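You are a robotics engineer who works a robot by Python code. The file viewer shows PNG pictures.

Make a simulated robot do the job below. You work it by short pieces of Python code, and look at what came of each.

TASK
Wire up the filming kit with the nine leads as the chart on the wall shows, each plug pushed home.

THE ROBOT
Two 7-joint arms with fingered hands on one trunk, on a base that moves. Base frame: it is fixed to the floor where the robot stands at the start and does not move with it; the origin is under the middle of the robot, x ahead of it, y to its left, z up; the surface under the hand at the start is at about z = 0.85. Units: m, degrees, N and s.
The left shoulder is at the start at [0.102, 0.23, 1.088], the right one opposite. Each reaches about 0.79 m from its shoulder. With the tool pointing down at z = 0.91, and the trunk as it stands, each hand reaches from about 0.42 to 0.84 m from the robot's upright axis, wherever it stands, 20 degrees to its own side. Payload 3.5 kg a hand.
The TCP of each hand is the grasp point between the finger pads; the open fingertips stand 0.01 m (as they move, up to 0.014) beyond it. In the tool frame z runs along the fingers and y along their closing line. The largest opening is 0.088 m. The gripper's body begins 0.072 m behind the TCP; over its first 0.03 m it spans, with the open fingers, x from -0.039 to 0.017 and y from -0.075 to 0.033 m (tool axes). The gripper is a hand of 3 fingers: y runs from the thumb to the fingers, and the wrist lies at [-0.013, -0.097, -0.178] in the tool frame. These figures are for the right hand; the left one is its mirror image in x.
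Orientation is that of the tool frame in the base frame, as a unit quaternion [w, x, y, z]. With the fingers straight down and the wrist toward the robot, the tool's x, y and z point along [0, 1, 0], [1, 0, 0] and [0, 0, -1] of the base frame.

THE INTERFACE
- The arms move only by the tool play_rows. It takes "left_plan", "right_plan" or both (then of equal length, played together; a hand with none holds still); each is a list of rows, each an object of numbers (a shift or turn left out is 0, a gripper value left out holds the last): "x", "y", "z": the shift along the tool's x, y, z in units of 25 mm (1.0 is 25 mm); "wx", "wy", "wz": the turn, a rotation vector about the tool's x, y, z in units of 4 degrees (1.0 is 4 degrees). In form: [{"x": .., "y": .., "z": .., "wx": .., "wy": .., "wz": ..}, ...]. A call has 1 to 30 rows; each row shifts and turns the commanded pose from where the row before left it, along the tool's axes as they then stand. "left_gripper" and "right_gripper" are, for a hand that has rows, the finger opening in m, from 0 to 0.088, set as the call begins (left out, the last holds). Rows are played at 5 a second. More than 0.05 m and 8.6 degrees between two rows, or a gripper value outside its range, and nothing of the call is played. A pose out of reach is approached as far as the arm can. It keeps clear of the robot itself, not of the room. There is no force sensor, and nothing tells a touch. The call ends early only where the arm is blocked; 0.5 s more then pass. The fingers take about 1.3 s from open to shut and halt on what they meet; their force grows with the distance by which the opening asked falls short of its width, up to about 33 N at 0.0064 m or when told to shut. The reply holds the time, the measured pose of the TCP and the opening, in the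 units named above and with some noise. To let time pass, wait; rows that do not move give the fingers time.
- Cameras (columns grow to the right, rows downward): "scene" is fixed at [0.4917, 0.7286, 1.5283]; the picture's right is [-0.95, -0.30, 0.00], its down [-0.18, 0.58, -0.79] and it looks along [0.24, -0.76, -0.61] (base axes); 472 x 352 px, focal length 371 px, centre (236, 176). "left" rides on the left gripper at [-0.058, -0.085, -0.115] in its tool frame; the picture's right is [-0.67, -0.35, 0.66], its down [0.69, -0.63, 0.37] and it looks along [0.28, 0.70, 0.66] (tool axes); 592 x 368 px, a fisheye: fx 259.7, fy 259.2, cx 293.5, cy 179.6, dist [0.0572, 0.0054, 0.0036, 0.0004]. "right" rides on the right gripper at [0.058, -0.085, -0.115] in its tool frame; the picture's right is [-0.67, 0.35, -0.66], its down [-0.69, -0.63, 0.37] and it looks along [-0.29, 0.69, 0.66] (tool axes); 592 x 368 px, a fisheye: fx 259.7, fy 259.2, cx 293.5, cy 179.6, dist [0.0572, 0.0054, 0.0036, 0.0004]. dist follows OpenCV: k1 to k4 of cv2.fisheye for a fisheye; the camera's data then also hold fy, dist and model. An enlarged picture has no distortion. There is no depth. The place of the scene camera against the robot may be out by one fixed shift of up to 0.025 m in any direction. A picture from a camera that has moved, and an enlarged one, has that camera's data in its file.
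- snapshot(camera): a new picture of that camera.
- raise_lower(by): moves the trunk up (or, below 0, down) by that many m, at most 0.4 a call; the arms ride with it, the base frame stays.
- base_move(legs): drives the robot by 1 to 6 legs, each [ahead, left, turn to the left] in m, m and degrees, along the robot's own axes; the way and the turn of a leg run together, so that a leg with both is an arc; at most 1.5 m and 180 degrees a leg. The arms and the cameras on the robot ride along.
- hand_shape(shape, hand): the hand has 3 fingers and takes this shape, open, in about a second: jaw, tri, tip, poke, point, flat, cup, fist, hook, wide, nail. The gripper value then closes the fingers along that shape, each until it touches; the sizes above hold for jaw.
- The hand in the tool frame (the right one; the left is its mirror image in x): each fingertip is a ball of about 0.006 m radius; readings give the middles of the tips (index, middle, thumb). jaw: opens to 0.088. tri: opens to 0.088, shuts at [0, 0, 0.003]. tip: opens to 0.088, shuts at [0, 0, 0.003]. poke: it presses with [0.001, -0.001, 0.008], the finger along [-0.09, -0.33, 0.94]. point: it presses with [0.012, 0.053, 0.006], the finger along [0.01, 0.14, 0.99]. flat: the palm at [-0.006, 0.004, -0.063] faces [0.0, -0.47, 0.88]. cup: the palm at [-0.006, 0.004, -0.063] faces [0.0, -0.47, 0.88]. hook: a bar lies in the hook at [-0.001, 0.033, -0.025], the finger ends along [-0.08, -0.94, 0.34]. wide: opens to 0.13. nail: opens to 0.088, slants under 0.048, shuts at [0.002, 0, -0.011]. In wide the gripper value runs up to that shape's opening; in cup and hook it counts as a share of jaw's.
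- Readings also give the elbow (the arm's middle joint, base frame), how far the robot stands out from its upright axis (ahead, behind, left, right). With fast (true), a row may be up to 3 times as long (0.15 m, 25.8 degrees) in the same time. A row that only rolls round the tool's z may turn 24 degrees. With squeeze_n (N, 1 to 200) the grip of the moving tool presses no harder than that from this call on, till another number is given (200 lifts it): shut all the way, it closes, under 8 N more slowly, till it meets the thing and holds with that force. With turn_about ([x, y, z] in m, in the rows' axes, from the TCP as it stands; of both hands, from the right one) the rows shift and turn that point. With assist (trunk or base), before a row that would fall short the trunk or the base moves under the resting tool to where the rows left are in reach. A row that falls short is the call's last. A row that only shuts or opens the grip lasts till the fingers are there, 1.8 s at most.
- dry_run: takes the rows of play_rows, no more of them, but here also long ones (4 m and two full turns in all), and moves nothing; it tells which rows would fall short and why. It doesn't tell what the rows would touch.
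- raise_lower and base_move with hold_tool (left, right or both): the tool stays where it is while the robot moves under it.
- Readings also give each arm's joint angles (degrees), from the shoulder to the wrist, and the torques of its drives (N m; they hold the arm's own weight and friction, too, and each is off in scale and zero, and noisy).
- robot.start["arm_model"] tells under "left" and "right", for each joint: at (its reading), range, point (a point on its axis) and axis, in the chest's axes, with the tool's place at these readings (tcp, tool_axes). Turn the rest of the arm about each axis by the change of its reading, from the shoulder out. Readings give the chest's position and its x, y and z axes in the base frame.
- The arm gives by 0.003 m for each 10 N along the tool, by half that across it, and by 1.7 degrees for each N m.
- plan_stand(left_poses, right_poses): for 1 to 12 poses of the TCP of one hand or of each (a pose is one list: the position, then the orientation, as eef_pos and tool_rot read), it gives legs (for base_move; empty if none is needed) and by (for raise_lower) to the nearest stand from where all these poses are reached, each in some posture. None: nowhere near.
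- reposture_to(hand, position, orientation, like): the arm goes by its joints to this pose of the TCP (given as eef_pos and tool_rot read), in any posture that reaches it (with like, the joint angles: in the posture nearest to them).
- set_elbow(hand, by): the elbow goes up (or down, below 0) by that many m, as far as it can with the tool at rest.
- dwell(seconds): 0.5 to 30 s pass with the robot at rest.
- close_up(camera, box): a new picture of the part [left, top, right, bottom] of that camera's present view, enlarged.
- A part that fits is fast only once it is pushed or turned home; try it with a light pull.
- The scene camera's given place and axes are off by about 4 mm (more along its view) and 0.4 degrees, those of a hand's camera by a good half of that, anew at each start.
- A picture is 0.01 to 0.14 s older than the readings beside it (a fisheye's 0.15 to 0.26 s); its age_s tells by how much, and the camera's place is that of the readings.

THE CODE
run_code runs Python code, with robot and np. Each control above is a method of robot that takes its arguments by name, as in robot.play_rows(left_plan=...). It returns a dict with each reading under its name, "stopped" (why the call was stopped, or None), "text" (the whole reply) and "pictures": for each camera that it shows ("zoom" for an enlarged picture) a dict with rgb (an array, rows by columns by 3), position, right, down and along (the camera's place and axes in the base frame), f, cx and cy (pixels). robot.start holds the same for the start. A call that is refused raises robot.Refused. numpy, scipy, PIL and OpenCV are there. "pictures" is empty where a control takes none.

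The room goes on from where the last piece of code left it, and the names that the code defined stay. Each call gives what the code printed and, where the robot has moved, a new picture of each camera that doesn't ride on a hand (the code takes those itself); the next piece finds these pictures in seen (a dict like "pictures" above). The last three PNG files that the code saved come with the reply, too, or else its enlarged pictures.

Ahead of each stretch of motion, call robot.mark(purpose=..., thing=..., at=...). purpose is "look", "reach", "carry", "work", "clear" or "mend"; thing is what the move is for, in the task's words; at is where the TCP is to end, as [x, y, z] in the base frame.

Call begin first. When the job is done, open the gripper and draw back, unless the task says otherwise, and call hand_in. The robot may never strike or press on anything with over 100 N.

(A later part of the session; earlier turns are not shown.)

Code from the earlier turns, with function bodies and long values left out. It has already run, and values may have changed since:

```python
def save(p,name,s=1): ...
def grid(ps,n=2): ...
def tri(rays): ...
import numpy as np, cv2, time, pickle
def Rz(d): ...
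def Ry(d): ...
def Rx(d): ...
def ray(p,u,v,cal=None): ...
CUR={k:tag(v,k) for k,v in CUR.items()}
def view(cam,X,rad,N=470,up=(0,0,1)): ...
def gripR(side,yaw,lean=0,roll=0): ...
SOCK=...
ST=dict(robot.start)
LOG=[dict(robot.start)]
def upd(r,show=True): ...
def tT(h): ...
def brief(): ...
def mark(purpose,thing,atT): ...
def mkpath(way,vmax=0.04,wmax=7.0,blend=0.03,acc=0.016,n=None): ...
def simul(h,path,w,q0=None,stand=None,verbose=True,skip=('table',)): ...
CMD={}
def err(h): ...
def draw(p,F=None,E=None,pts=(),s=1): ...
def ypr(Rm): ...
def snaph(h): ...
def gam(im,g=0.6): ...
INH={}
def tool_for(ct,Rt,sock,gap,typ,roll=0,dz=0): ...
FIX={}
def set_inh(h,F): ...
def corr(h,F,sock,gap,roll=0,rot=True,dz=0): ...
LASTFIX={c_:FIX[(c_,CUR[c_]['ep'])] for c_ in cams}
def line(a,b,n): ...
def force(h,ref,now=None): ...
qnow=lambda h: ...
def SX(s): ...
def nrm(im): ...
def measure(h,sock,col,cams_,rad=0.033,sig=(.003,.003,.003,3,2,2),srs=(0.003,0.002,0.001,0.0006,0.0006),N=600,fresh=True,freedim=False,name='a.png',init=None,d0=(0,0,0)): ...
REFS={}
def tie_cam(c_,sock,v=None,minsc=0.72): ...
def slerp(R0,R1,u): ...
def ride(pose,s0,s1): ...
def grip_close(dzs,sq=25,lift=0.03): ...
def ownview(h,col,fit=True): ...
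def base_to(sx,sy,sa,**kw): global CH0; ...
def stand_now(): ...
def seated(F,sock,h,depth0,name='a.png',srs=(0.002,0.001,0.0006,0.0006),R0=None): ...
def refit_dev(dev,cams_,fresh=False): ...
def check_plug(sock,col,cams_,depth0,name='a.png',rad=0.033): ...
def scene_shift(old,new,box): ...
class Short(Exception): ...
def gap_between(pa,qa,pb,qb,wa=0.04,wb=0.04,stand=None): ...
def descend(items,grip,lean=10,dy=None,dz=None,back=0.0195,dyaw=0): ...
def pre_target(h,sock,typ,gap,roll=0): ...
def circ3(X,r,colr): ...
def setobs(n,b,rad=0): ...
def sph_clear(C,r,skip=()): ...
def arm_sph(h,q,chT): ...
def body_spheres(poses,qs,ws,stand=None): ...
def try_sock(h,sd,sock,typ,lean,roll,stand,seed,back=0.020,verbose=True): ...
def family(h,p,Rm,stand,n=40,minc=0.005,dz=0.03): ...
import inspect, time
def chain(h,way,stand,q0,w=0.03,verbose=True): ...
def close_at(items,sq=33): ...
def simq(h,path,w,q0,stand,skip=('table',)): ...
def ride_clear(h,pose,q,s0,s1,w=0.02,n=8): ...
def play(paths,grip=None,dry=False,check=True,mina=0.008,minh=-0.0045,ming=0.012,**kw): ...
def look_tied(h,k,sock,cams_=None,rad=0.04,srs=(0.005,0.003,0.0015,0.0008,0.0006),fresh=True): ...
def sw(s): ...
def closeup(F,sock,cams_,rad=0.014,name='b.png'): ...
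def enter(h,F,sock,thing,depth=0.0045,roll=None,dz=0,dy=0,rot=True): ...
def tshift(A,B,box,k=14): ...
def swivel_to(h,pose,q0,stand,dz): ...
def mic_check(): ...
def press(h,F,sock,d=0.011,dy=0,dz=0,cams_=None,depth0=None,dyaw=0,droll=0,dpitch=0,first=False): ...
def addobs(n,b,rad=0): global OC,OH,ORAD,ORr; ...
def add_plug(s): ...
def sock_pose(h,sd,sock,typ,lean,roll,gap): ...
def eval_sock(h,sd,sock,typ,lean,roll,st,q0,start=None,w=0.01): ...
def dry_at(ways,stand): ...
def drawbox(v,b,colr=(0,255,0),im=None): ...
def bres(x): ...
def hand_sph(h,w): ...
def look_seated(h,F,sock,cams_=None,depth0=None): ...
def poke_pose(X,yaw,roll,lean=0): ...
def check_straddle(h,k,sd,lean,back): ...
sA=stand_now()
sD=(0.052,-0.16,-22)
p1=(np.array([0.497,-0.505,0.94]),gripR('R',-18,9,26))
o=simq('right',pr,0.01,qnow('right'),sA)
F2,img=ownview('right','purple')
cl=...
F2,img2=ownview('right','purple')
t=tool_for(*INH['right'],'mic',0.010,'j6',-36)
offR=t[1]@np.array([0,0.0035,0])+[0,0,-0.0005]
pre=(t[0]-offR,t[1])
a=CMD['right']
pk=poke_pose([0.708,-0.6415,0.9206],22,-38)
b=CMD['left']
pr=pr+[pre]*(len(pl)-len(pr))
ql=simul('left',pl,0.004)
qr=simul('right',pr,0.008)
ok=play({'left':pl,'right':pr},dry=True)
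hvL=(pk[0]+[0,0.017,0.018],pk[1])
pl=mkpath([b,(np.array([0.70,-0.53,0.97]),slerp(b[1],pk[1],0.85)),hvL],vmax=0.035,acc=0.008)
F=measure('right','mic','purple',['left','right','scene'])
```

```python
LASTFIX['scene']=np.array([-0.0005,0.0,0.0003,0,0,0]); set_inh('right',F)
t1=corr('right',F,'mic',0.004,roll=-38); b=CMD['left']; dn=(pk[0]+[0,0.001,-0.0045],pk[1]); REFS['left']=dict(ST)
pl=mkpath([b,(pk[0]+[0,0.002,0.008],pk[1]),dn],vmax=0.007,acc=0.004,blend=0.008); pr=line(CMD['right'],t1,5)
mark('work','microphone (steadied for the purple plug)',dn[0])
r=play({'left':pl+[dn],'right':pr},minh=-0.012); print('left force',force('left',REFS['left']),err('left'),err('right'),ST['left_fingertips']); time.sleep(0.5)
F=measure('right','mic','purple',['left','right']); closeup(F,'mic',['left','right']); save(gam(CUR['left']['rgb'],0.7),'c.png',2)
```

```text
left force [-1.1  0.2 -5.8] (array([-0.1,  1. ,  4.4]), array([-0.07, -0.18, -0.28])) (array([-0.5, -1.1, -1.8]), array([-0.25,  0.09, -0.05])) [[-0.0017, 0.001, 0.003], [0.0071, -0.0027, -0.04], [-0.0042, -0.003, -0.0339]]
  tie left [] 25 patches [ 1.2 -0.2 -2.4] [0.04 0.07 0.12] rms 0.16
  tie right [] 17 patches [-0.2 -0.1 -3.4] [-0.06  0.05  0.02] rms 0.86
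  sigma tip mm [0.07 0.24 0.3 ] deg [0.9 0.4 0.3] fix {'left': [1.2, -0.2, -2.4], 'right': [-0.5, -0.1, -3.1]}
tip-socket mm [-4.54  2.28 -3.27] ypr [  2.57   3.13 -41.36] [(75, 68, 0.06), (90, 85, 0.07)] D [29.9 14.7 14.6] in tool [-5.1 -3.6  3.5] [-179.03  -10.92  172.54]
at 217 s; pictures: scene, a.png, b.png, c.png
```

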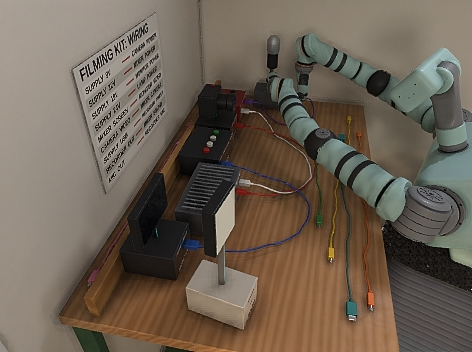

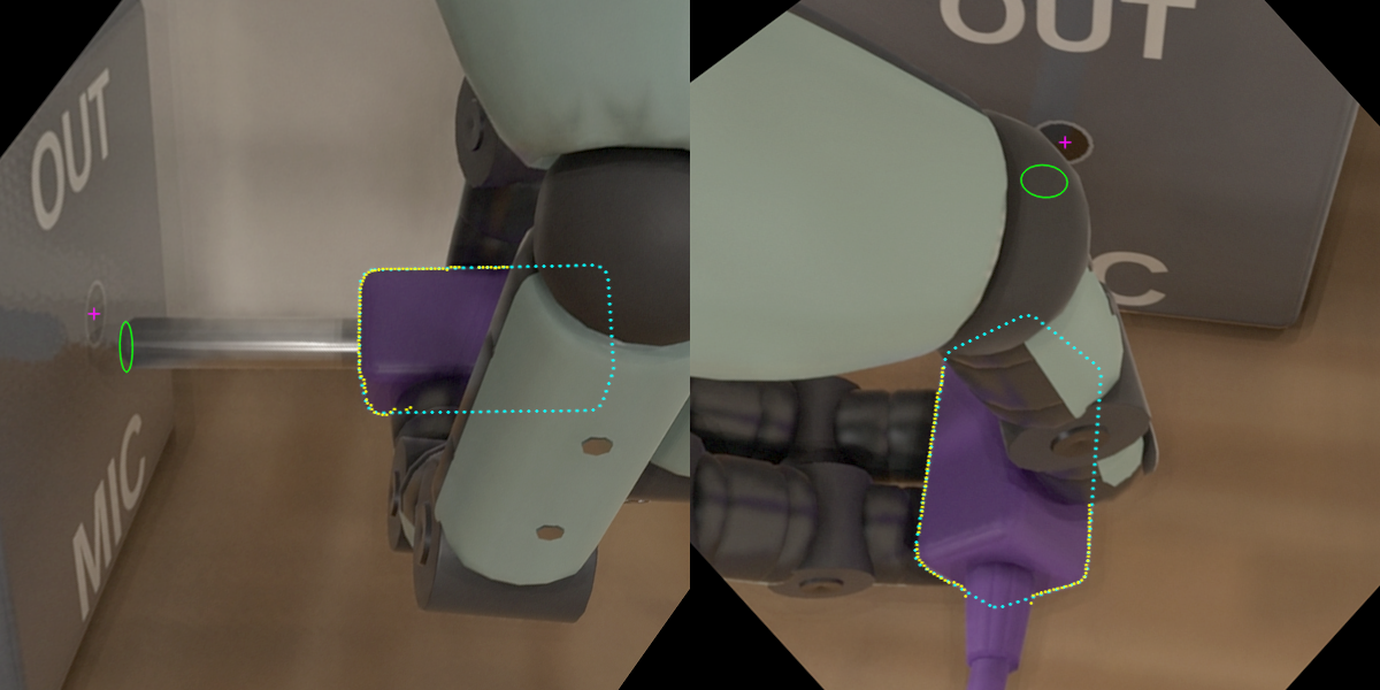

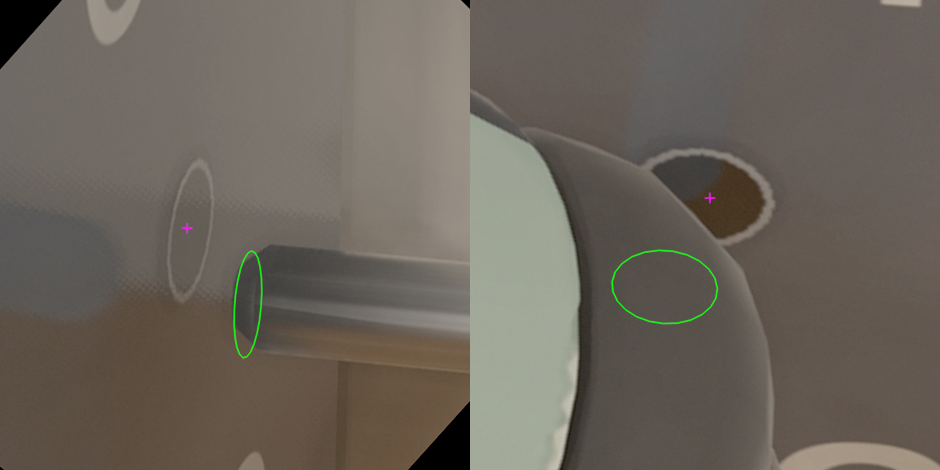

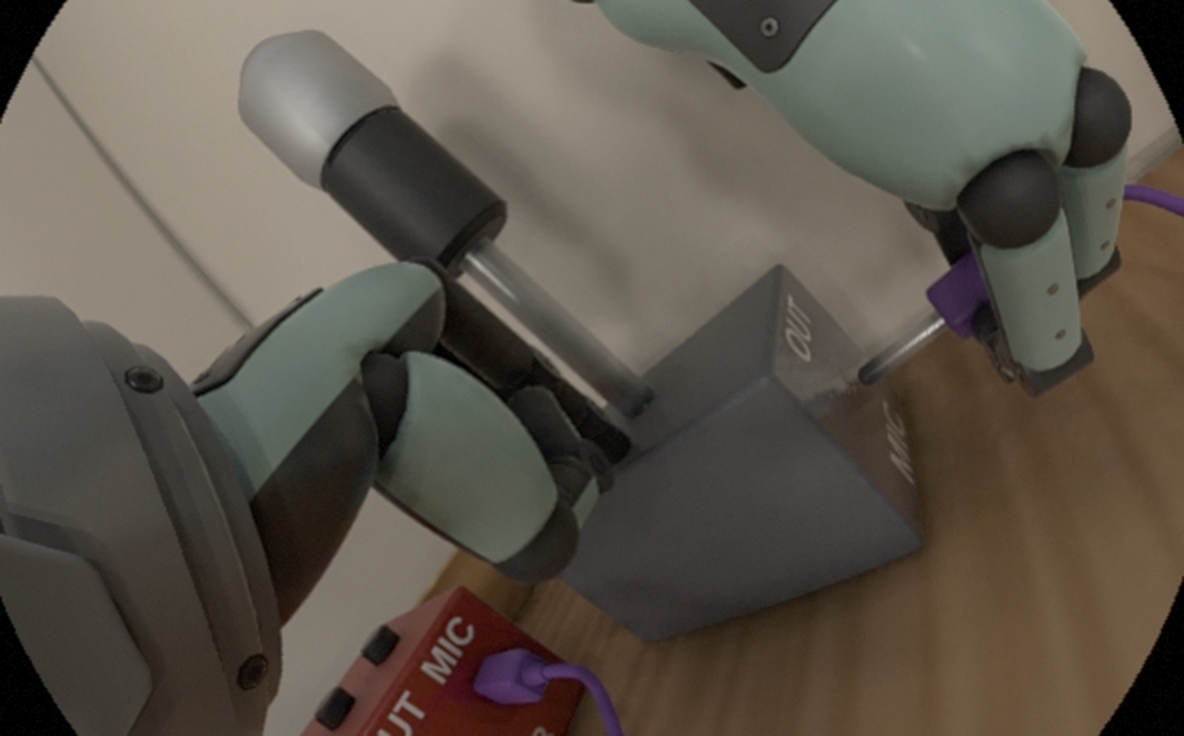

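```python
set_inh('right',F); t1=corr('right',F,'mic',0.0035,roll=-41); mark('carry','purple lead, right plug',t1[0])
r=play({'right':line(CMD['right'],t1,4)+[t1]*2},squeeze_n=28); print(err('right'),ST['right_width']); time.sleep(1.0)
F=measure('right','mic','purple',['left','right']); closeup(F,'mic',['left','right'])
```

```text
(array([-0.2,  0.1, -1.2]), array([-0.2 ,  0.37,  0.17])) 0.0074
  tie left [] 25 patches [ 1.2 -0.2 -2.3] [0.04 0.08 0.12] rms 0.16
  tie right [] 14 patches [-0.1 -0.5 -3.2] [-0.01  0.06  0.02] rms 0.17
  sigma tip mm [0.07 0.29 0.36] deg [1.2 0.5 0.4] fix {'left': [1.2, -0.2, -2.3], 'right': [-0.5, -0.5, -2.9]}
tip-socket mm [-4.51  2.83 -2.67] ypr [  2.9    4.52 -41.13] [(58, 55, 0.05), (92, 89, 0.08)] D [29.9 14.7 14.6] in tool [-4.3 -4.1  3.6] [176.37 -12.92 172.99]
at 219 s; pictures: scene, a.png, b.png
```

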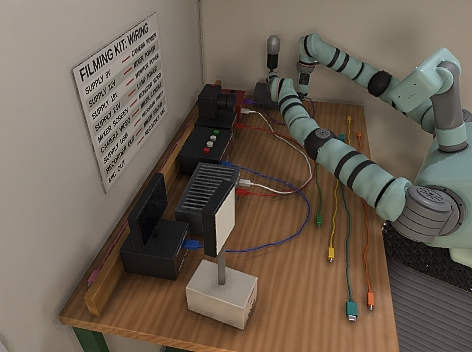

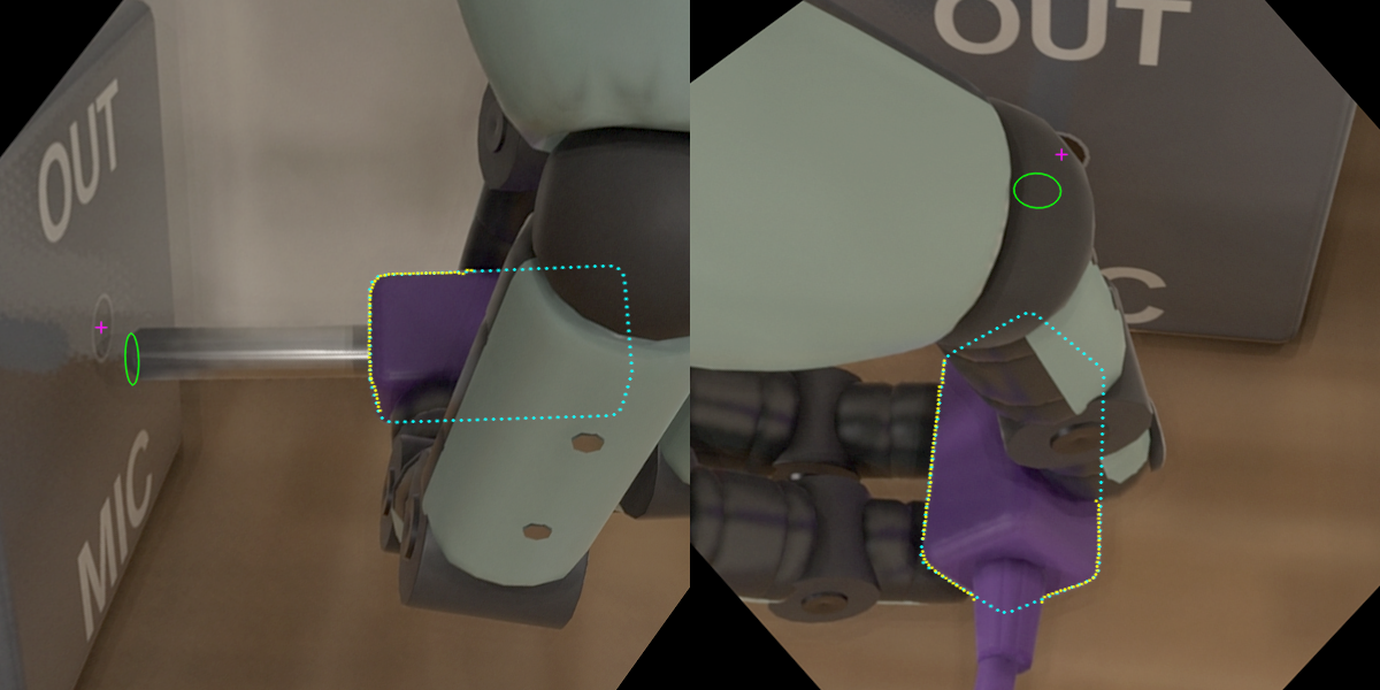

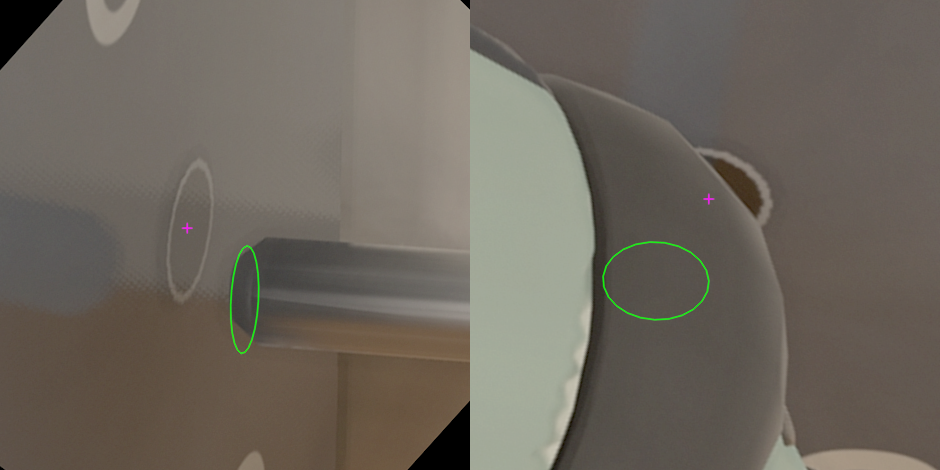

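```python
time.sleep(1.5); F=measure('right','mic','purple',['left','right']); print(ST['clock'])
set_inh('right',F); t1=corr('right',F,'mic',0.003,roll=-41,dz=-0.0003)
r=play({'right':line(CMD['right'],t1,4)+[t1]}); print(err('right'),ST['right_width']); time.sleep(0.8)
F=measure('right','mic','purple',['left','right']); closeup(F,'mic',['left','right'])
```

```text
tie left [] 25 patches [ 1.2 -0.2 -2.3] [0.04 0.09 0.13] rms 0.16
  tie right [] 14 patches [-0.1 -0.5 -3.3] [-0.01  0.06  0.02] rms 0.16
  sigma tip mm [0.07 0.29 0.36] deg [1.2 0.5 0.4] fix {'left': [1.2, -0.2, -2.3], 'right': [-0.6, -0.5, -2.9]}
tip-socket mm [-4.53  2.8  -2.67] ypr [  2.86   4.54 -41.22] [(59, 57, 0.05), (91, 88, 0.09)] D [29.9 14.7 14.6] in tool [-4.4 -4.1  3.6] [176.4  -12.97 172.9 ]
218.6
(array([-0.1,  0. , -0.8]), array([0.01, 0.19, 0.18])) 0.0068
  tie left [] 25 patches [ 1.2 -0.3 -2.3] [0.04 0.08 0.12] rms 0.16
  tie right [] 11 patches [-1.1 -0.3 -2.9] [-0.03  0.05  0.02] rms 0.16
  sigma tip mm [0.08 0.27 0.37] deg [1.3 0.5 0.4] fix {'left': [1.2, -0.3, -2.3], 'right': [-1.5, -0.3, -2.6]}
tip-socket mm [-2.95 -1.52  0.09] ypr [ -1.46  -1.08 -39.41] [(56, 54, 0.06), (85, 83, 0.05)] D [29.9 14.7 14.6] in tool [-3.9 -3.9  3.9] [178.28 -13.03 174.04]
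at 220 s; pictures: scene, a.png, b.png
```

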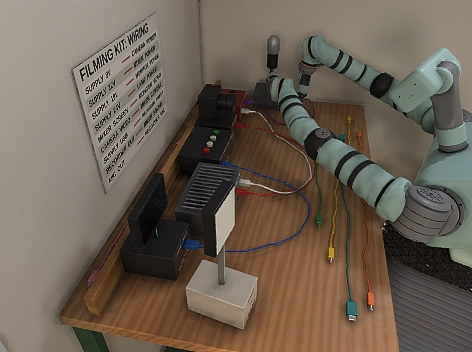

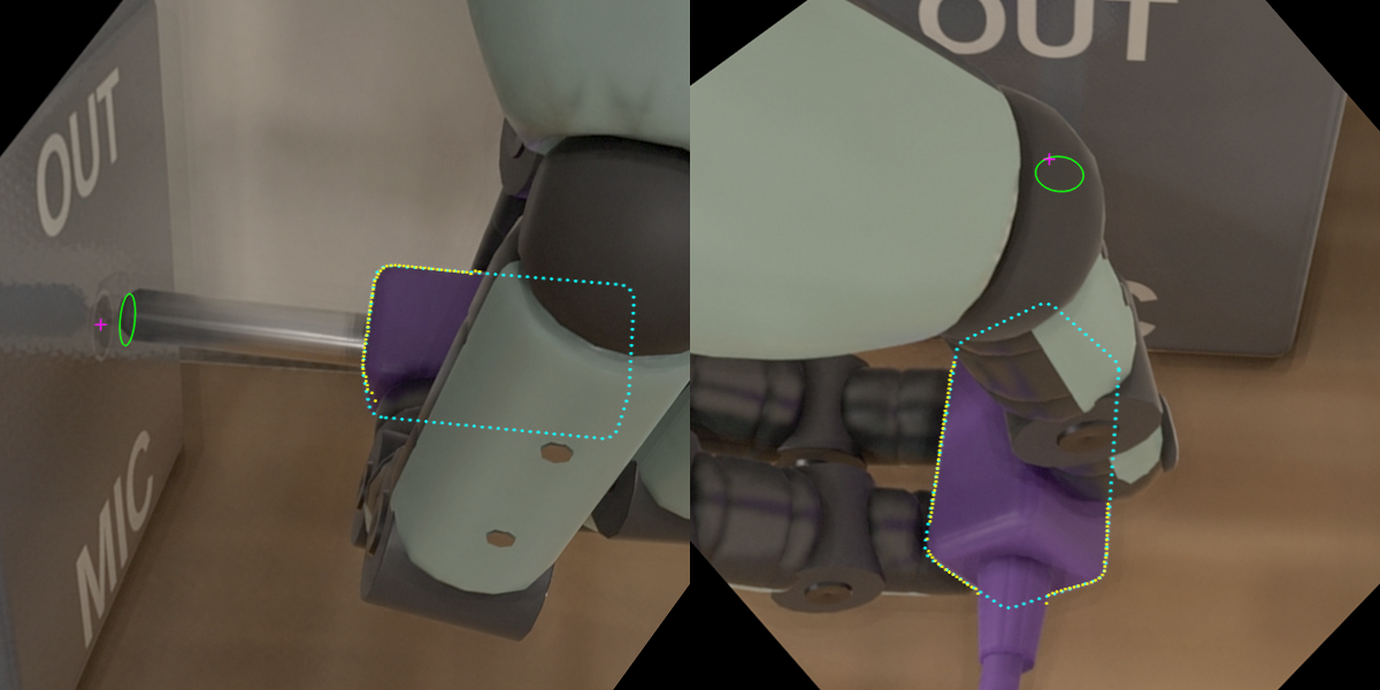

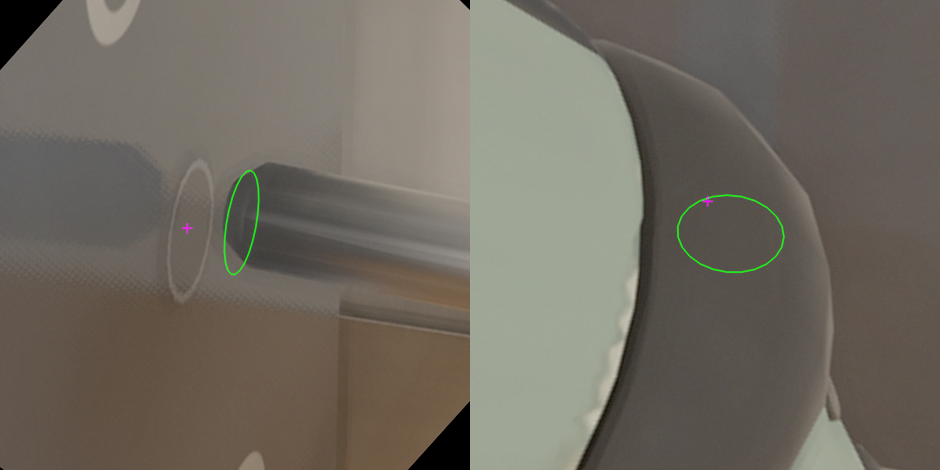

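```python
enter('right',F,'mic','purple lead, plug into MIC OUT',depth=0.006,dy=-0.0002,dz=-0.0004,rot=False)
F=measure('right','mic','purple',['left','right'],d0=(-0.001,0,0)); closeup(F,'mic',['left','right']); print(err('right'))
```

```text
force [ 6.3 -0.8  1.1] w 0.0064
  tie left [] 25 patches [ 0.4  1.2 -2.3] [ 0.06  0.01 -0.08] rms 0.15
  tie right [] 12 patches [-2.5  1.5 -1.8] [ 0.05  0.1  -0.01] rms 0.18
  sigma tip mm [0.2  0.64 0.56] deg [1.7 0.8 0.8] fix {'left': [0.4, 1.2, -2.3], 'right': [-2.9, 1.5, -1.6]}
tip-socket mm [ 0.65 -2.31 -1.87] ypr [ -7.62  -2.39 -35.08] [(19, 13, 0.19), (78, 74, 0.05)] D [29.9 14.7 14.6] in tool [-2.1 -2.4  5.4] [-176.13  -14.85  176.8 ]
(array([-0.8,  0.4, -1. ]), array([ 0.1 ,  0.29, -0.32]))
at 222 s; pictures: scene, a.png, b.png
```

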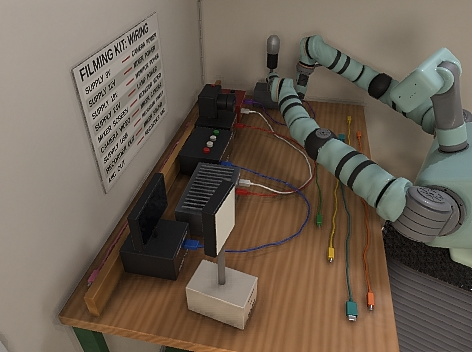

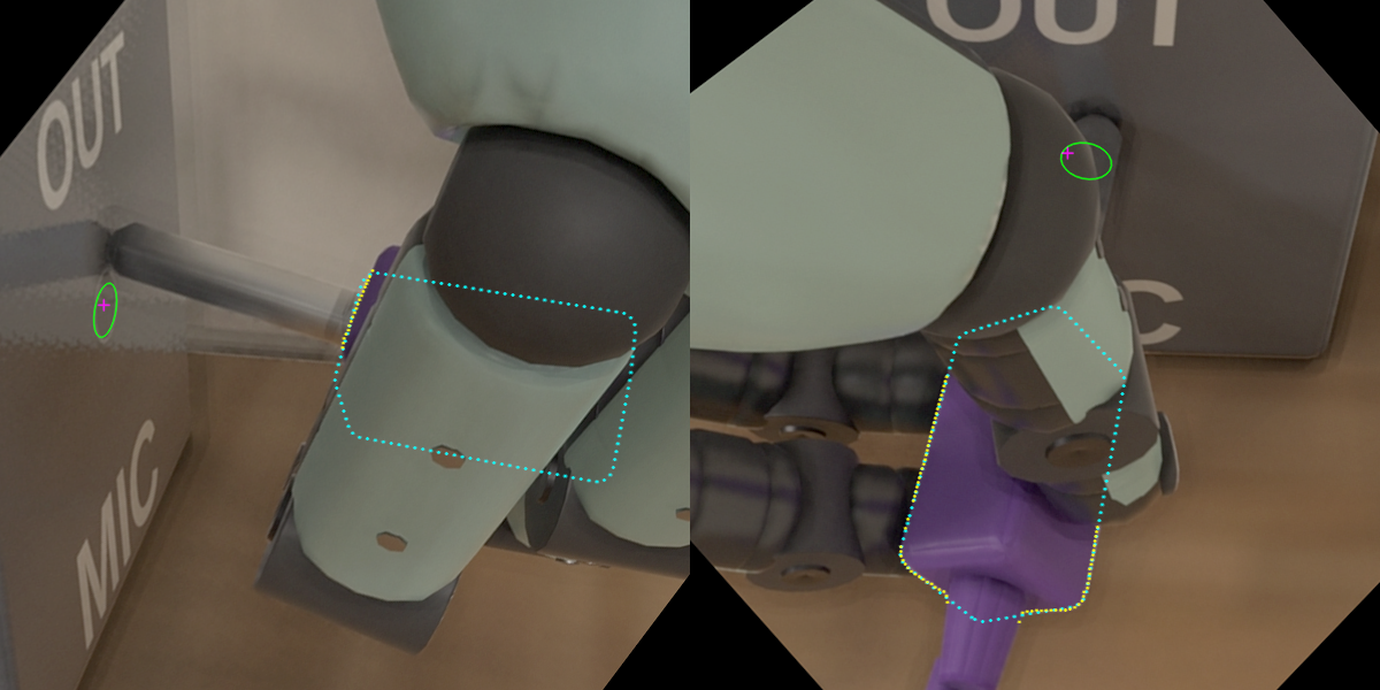

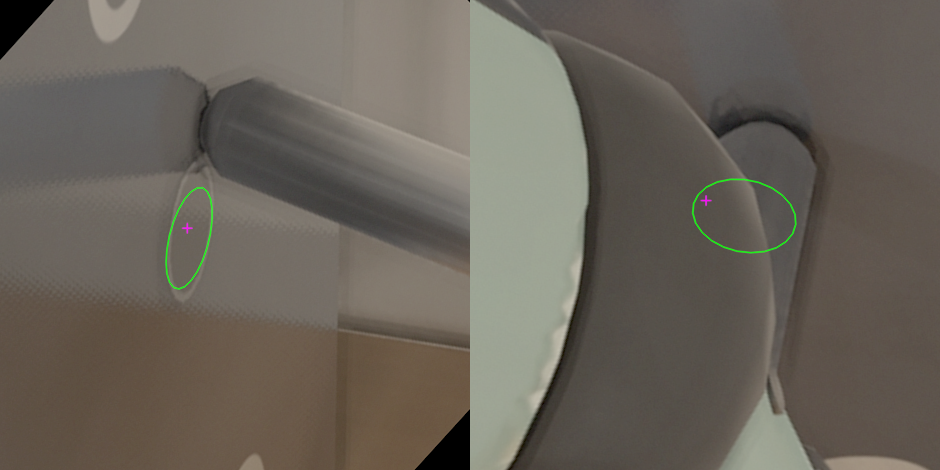

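```python
a=CMD['right']; t=(a[0]+[-0.0085,0,0],a[1]); mark('mend','purple lead, right plug',t[0])
r=play({'right':line(a,t,3)+[t]*2}); print(err('right'),ST['right_width'],ST['right_fingertips']); time.sleep(1.0)
snaph('left'); snaph('right')
for c_ in ('left','right'): FIX[(c_,CUR[c_]['ep'])]=LASTFIX[c_]*np.array([1,1,1,0,0,0]); tie_cam(c_,'mic')
V={c_:view(c_,SX('mic')-[0.028,0,0],0.042,N=700) for c_ in ('left','right')}
save(grid([gam(draw(v,pts=[SX('mic')]),0.6) for v in V.values()],2),'a.png',1)
```

```text
(array([-1.2,  0.4,  0.1]), array([ 0.07,  0.17, -0.28])) 0.0064 [[0.0069, 0.0064, 0.003], [-0.0108, 0.0095, 0.0033], [-0.0021, -0.0118, 0.0017]]
  tie left [] 25 patches [ 0.9  1.4 -2.3] [ 0.05  0.07 -0.08] rms 0.15
  tie right [] 13 patches [-0.7  0.9 -2.5] [ 0.06  0.09 -0.02] rms 0.21
at 224 s; pictures: scene, a.png
```

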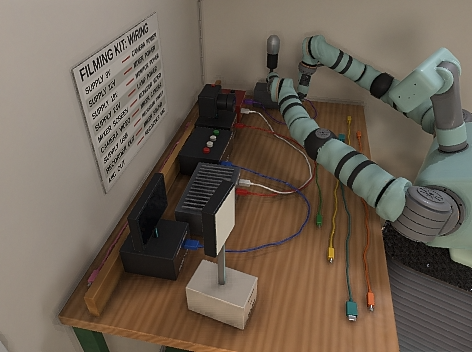

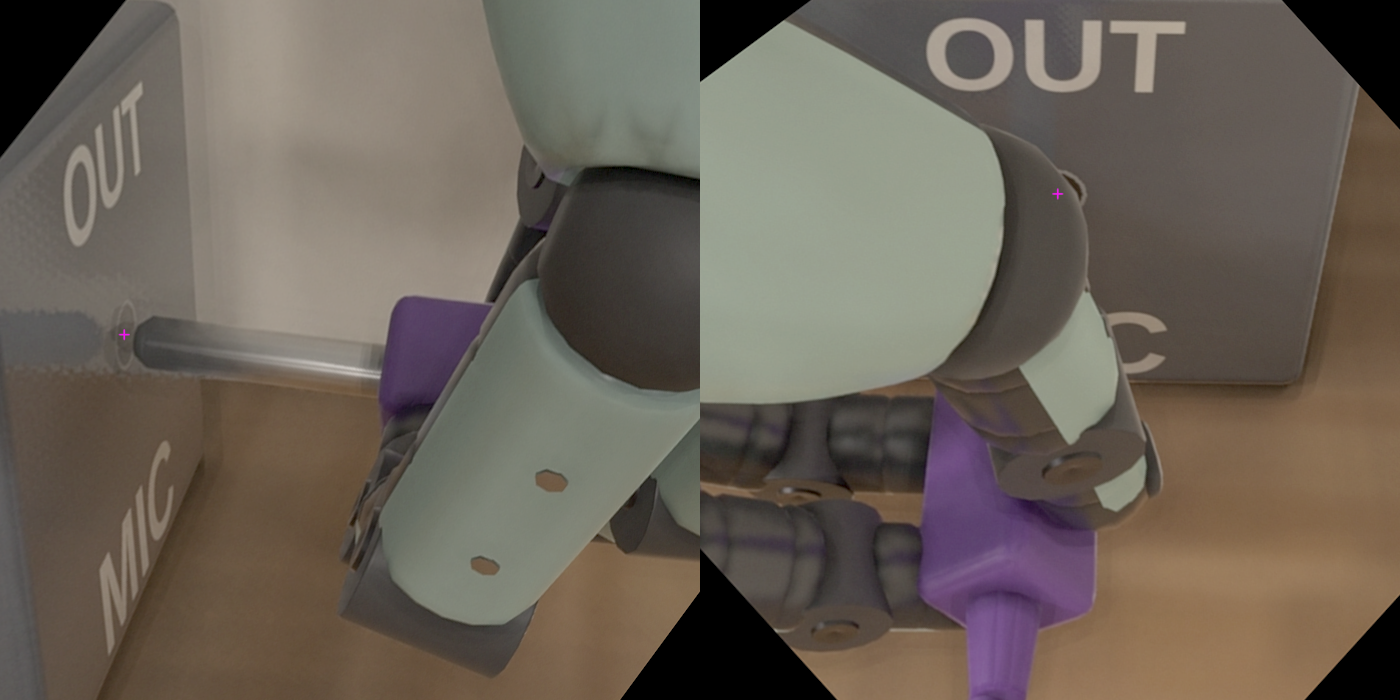

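```python
INH['right']=(np.array([-0.0035,-0.0039,0.0039]),Rz(178)@Ry(-13)@Rx(174))
F=measure('right','mic','purple',['left','right']); closeup(F,'mic',['left','right'],rad=0.010); print(ST['clock'])
v=view('left',SX('mic'),0.010,N=700); save(gam(v['rgb'],0.8),'c.png',1)
```

```text
tie left [] 25 patches [ 0.9  1.4 -2.3] [ 0.04  0.07 -0.07] rms 0.14
  tie right [] 13 patches [-0.7  1.  -2.6] [ 0.06  0.09 -0.01] rms 0.21
  sigma tip mm [0.08 0.5  0.65] deg [1.4 0.7 0.6] fix {'left': [0.9, 1.3, -2.3], 'right': [-1.1, 1.0, -2.3]}
tip-socket mm [-2.96  3.04 -0.37] ypr [ -1.25  -1.16 -37.92] [(50, 48, 0.06), (89, 74, 0.06)] D [29.9 14.7 14.6] in tool [-4.9 -2.8  3.7] [177.55 -12.55 175.69]
223.6
at 224 s; pictures: a.png, b.png, c.png
```

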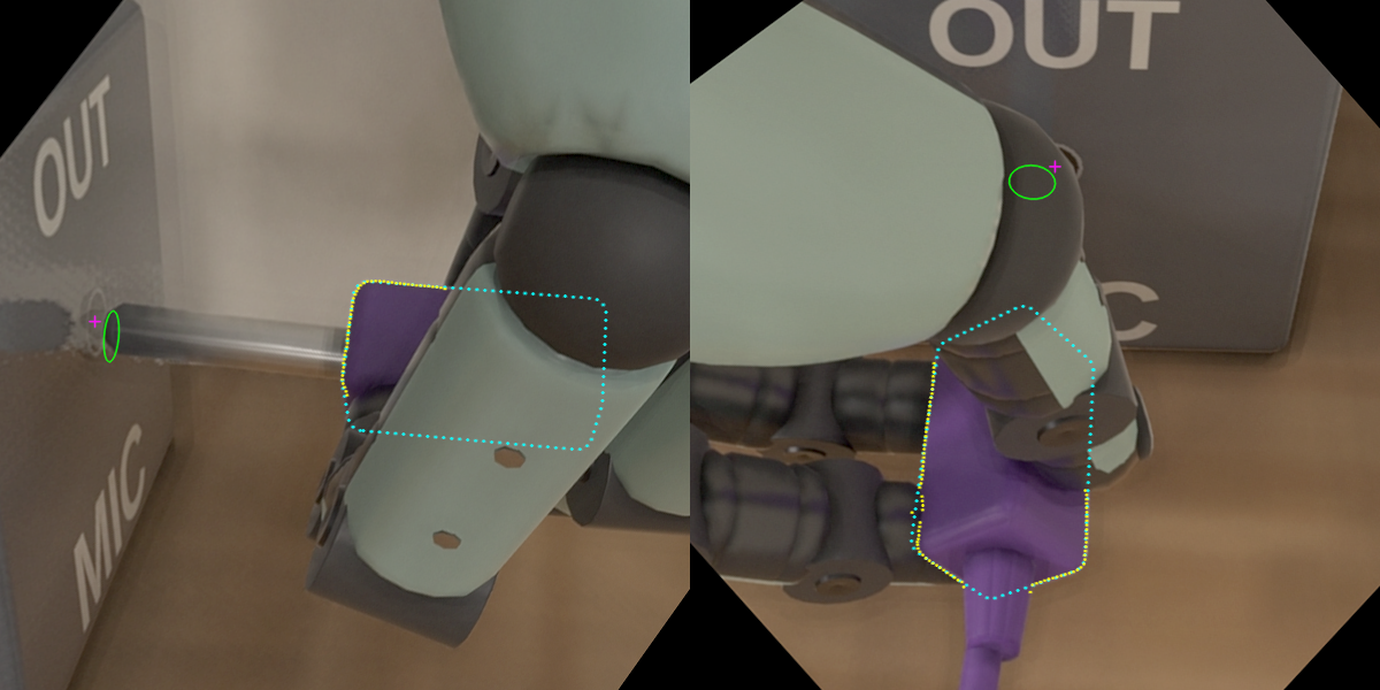

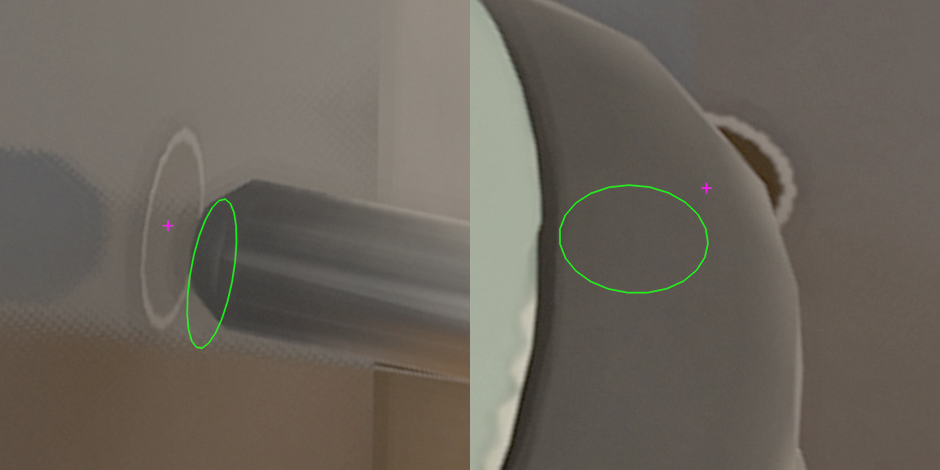

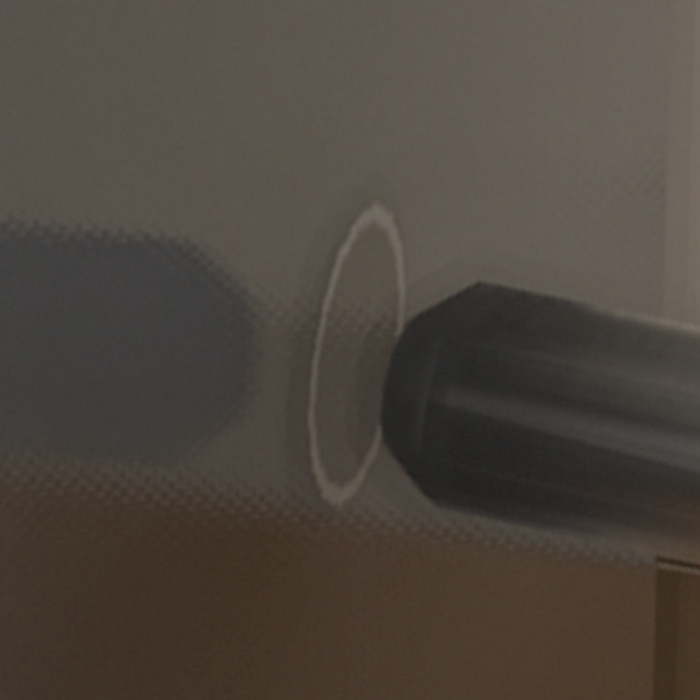

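```python
def mirror_tri(v,sock,uv,uvr):
    Rs=Rz(SOCK[sock][2]); n=Rs[:,0]; S=SX(sock); o1,d1=ray(v,*uv); o2,d2=ray(v,*uvr)
    o2=o2-2*((o2-S)@n)*n; d2=d2-2*(d2@n)*n; X,e=tri([(o1,d1),(o2,d2)]); r=Rs.T@(X-S)*1000; print('point-socket mm',r.round(2),e); return r
m=mirror_tri(v,'mic',(456,391),(180,351))
a=CMD['right']; Rs=Rz(SOCK['mic'][2]); t=(a[0]+Rs@np.array([0.0012,-m[1]/1000,-m[2]/1000]),a[1])
r=play({'right':line(a,t,3)+[t]}); time.sleep(1.0)
F=measure('right','mic','purple',['left','right'])
v=view('left',SX('mic'),0.010,N=700); save(gam(v['rgb'],0.8),'c.png',1)
```

```text
point-socket mm [-4.09  2.87  0.68] [0.02, 0.02]
  tie left [] 25 patches [ 0.8  1.4 -2.3] [ 0.04  0.07 -0.08] rms 0.15
  tie right [] 12 patches [-1.4  1.8 -1.9] [ 0.06  0.08 -0.01] rms 0.21
  sigma tip mm [0.1  0.54 0.29] deg [1.6 0.4 0.7] fix {'left': [0.8, 1.3, -2.3], 'right': [-1.7, 1.8, -1.7]}
tip-socket mm [-2.55 -2.34  0.67] ypr [ -4.35  -3.43 -37.14] [(45, 44, 0.09), (87, 72, 0.09)] D [29.9 14.7 14.6] in tool [-4.2 -3.5  3.4] [-178.41  -12.41  175.45]
at 225 s; pictures: scene, a.png, c.png
```

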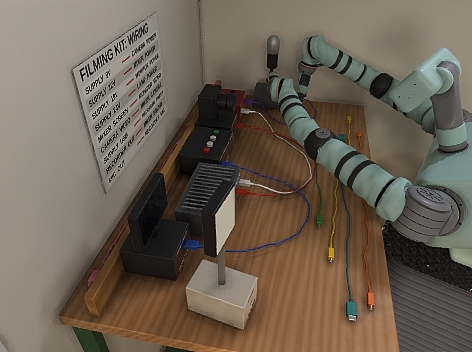

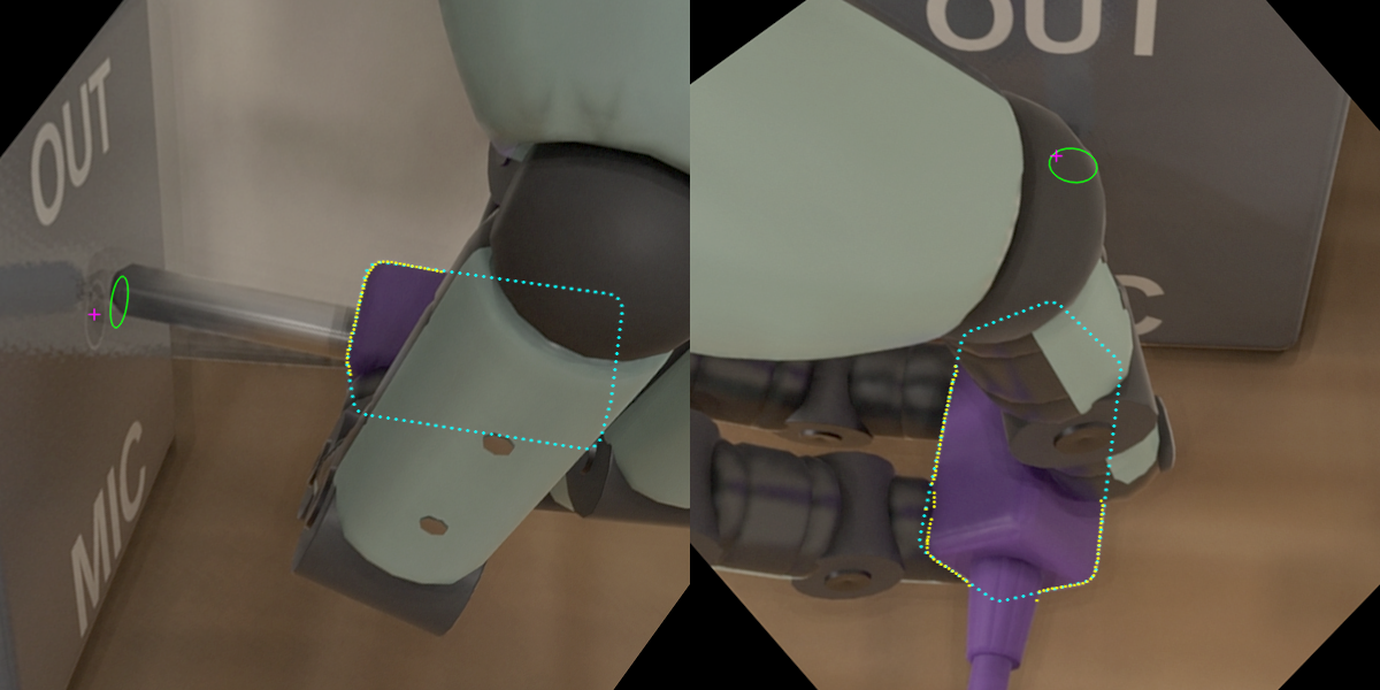

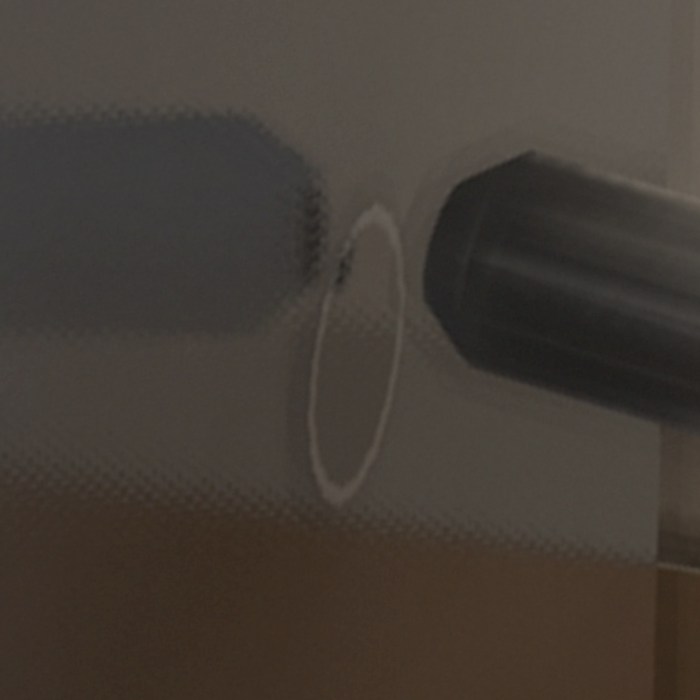

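```python
m=mirror_tri(v,'mic',(503,259),(236,222))
a=CMD['right']; t=(a[0]+Rs@np.array([0,-m[1]/1000*0.6,-m[2]/1000*0.6]),a[1])
r=play({'right':line(a,t,3)+[t]*3},squeeze_n=200); time.sleep(1.0); print(ST['right_width'],ST['right_fingertips'])
F=measure('right','mic','purple',['left','right'])
v=view('left',SX('mic'),0.010,N=700); save(gam(v['rgb'],0.8),'c.png',1)
```

```text
point-socket mm [-4.02 -1.72  2.68] [0.02, 0.02]
0.0062 [[0.0051, 0.0067, 0.0014], [-0.0056, 0.0099, 0.0031], [-0.0048, -0.0126, 0.0021]]
  tie left [] 25 patches [ 1.   1.4 -2.4] [ 0.04  0.08 -0.07] rms 0.15
  tie right [] 13 patches [-0.4  2.  -3.1] [0.05 0.08 0.  ] rms 0.19
  sigma tip mm [0.07 0.28 0.32] deg [0.9 0.4 0.4] fix {'left': [1.0, 1.4, -2.4], 'right': [-0.5, 2.0, -2.9]}
tip-socket mm [-0.1   0.89 -3.28] ypr [ -1.88   0.43 -40.74] [(70, 65, 0.07), (80, 69, 0.09)] D [29.9 14.7 14.6] in tool [-6.  -3.   3.7] [177.25 -14.26 172.88]
at 227 s; pictures: scene, a.png, c.png
```

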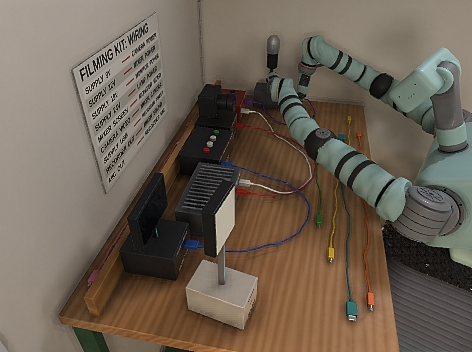

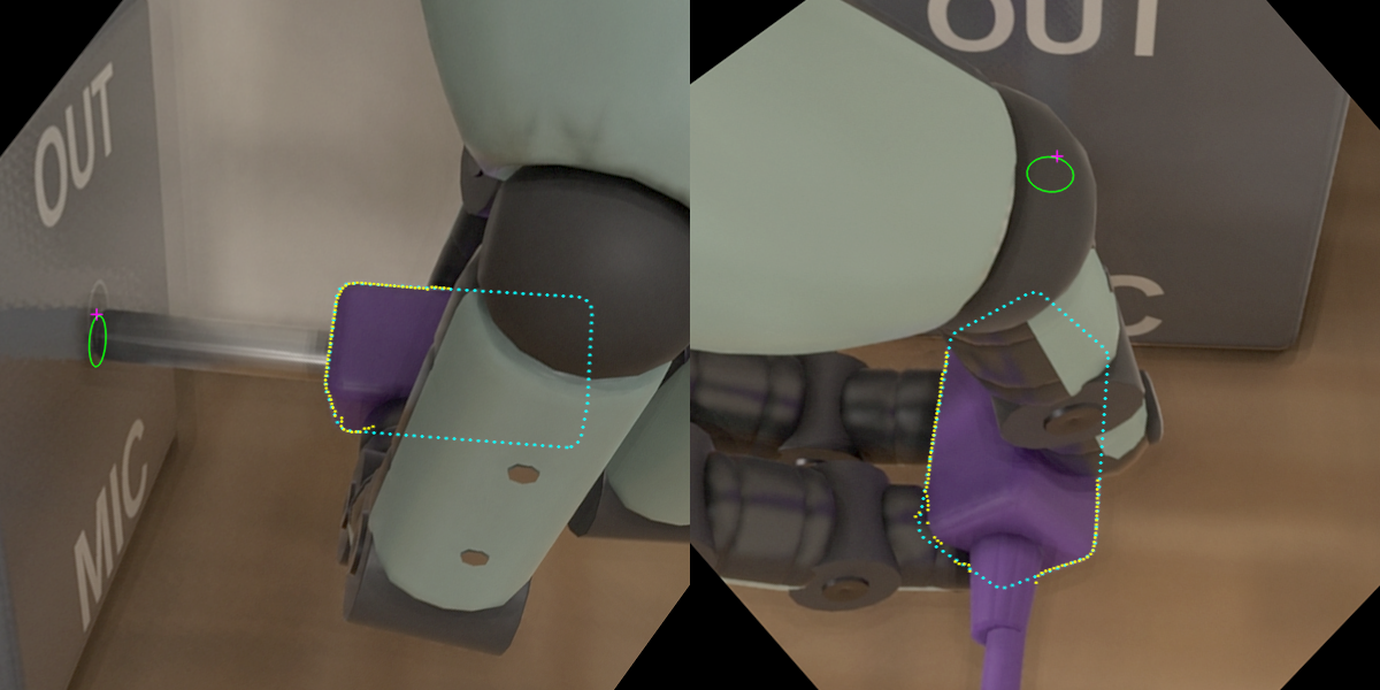

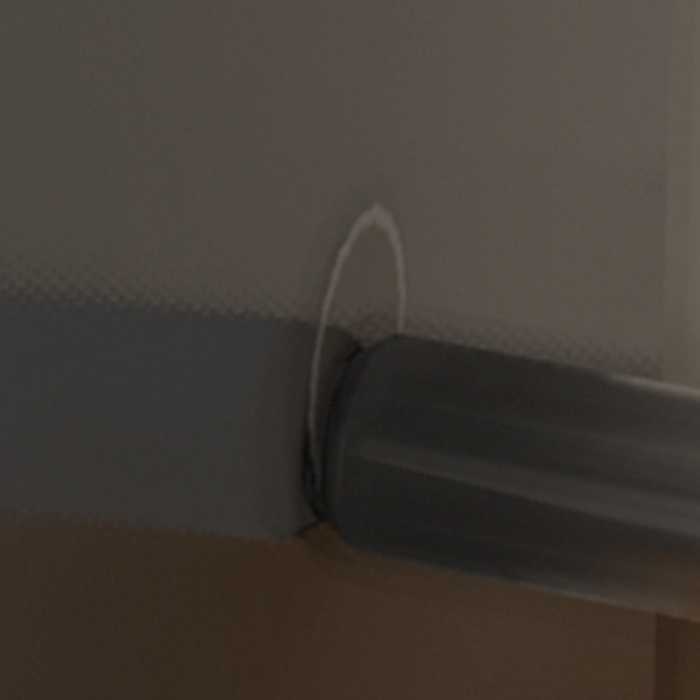

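```python
REFS['right']=dict(ST); a=CMD['right']; t=(a[0]+Rs@np.array([0.0008,-0.0005,0.0026]),a[1]); t2=(t[0]+Rs@np.array([0.005,0,0.0]),a[1])
mark('work','purple lead, plug into MIC OUT',t2[0])
r=play({'right':line(a,t,2)+line(t,t2,4)}); print(force('right',REFS['right']),ST['right_width'],ST['right_fingertips'])
INH['right']=(np.array([-0.005,-0.003,0.0037]),INH['right'][1])
F=measure('right','mic','purple',['left','right'])
v=view('left',SX('mic'),0.010,N=700); save(gam(v['rgb'],0.8),'c.png',1)
```

```text
[ 1.5 -3.7  2.8] 0.0048 [[0.0039, 0.0072, 0.003], [-0.0115, 0.0097, 0.0038], [-0.0018, -0.0109, 0.0025]]
  tie left [] 26 patches [ 0.6  1.4 -2.4] [ 0.    0.06 -0.03] rms 0.63
  tie right [] 9 patches [-2.2  0.9 -3.5] [0.02 0.08 0.  ] rms 0.18
  sigma tip mm [0.07 0.28 0.37] deg [0.8 0.5 0.4] fix {'left': [0.6, 1.4, -2.4], 'right': [-2.2, 0.9, -3.5]}
tip-socket mm [ 4.96 -0.04 -0.52] ypr [ -2.52  -0.7  -39.5 ] [(55, 49, 0.05), (85, 70, 0.07)] D [29.9 14.7 14.6] in tool [-5.6 -2.   3.8] [178.59 -13.8  173.73]
at 229 s; pictures: scene, a.png, c.png
```

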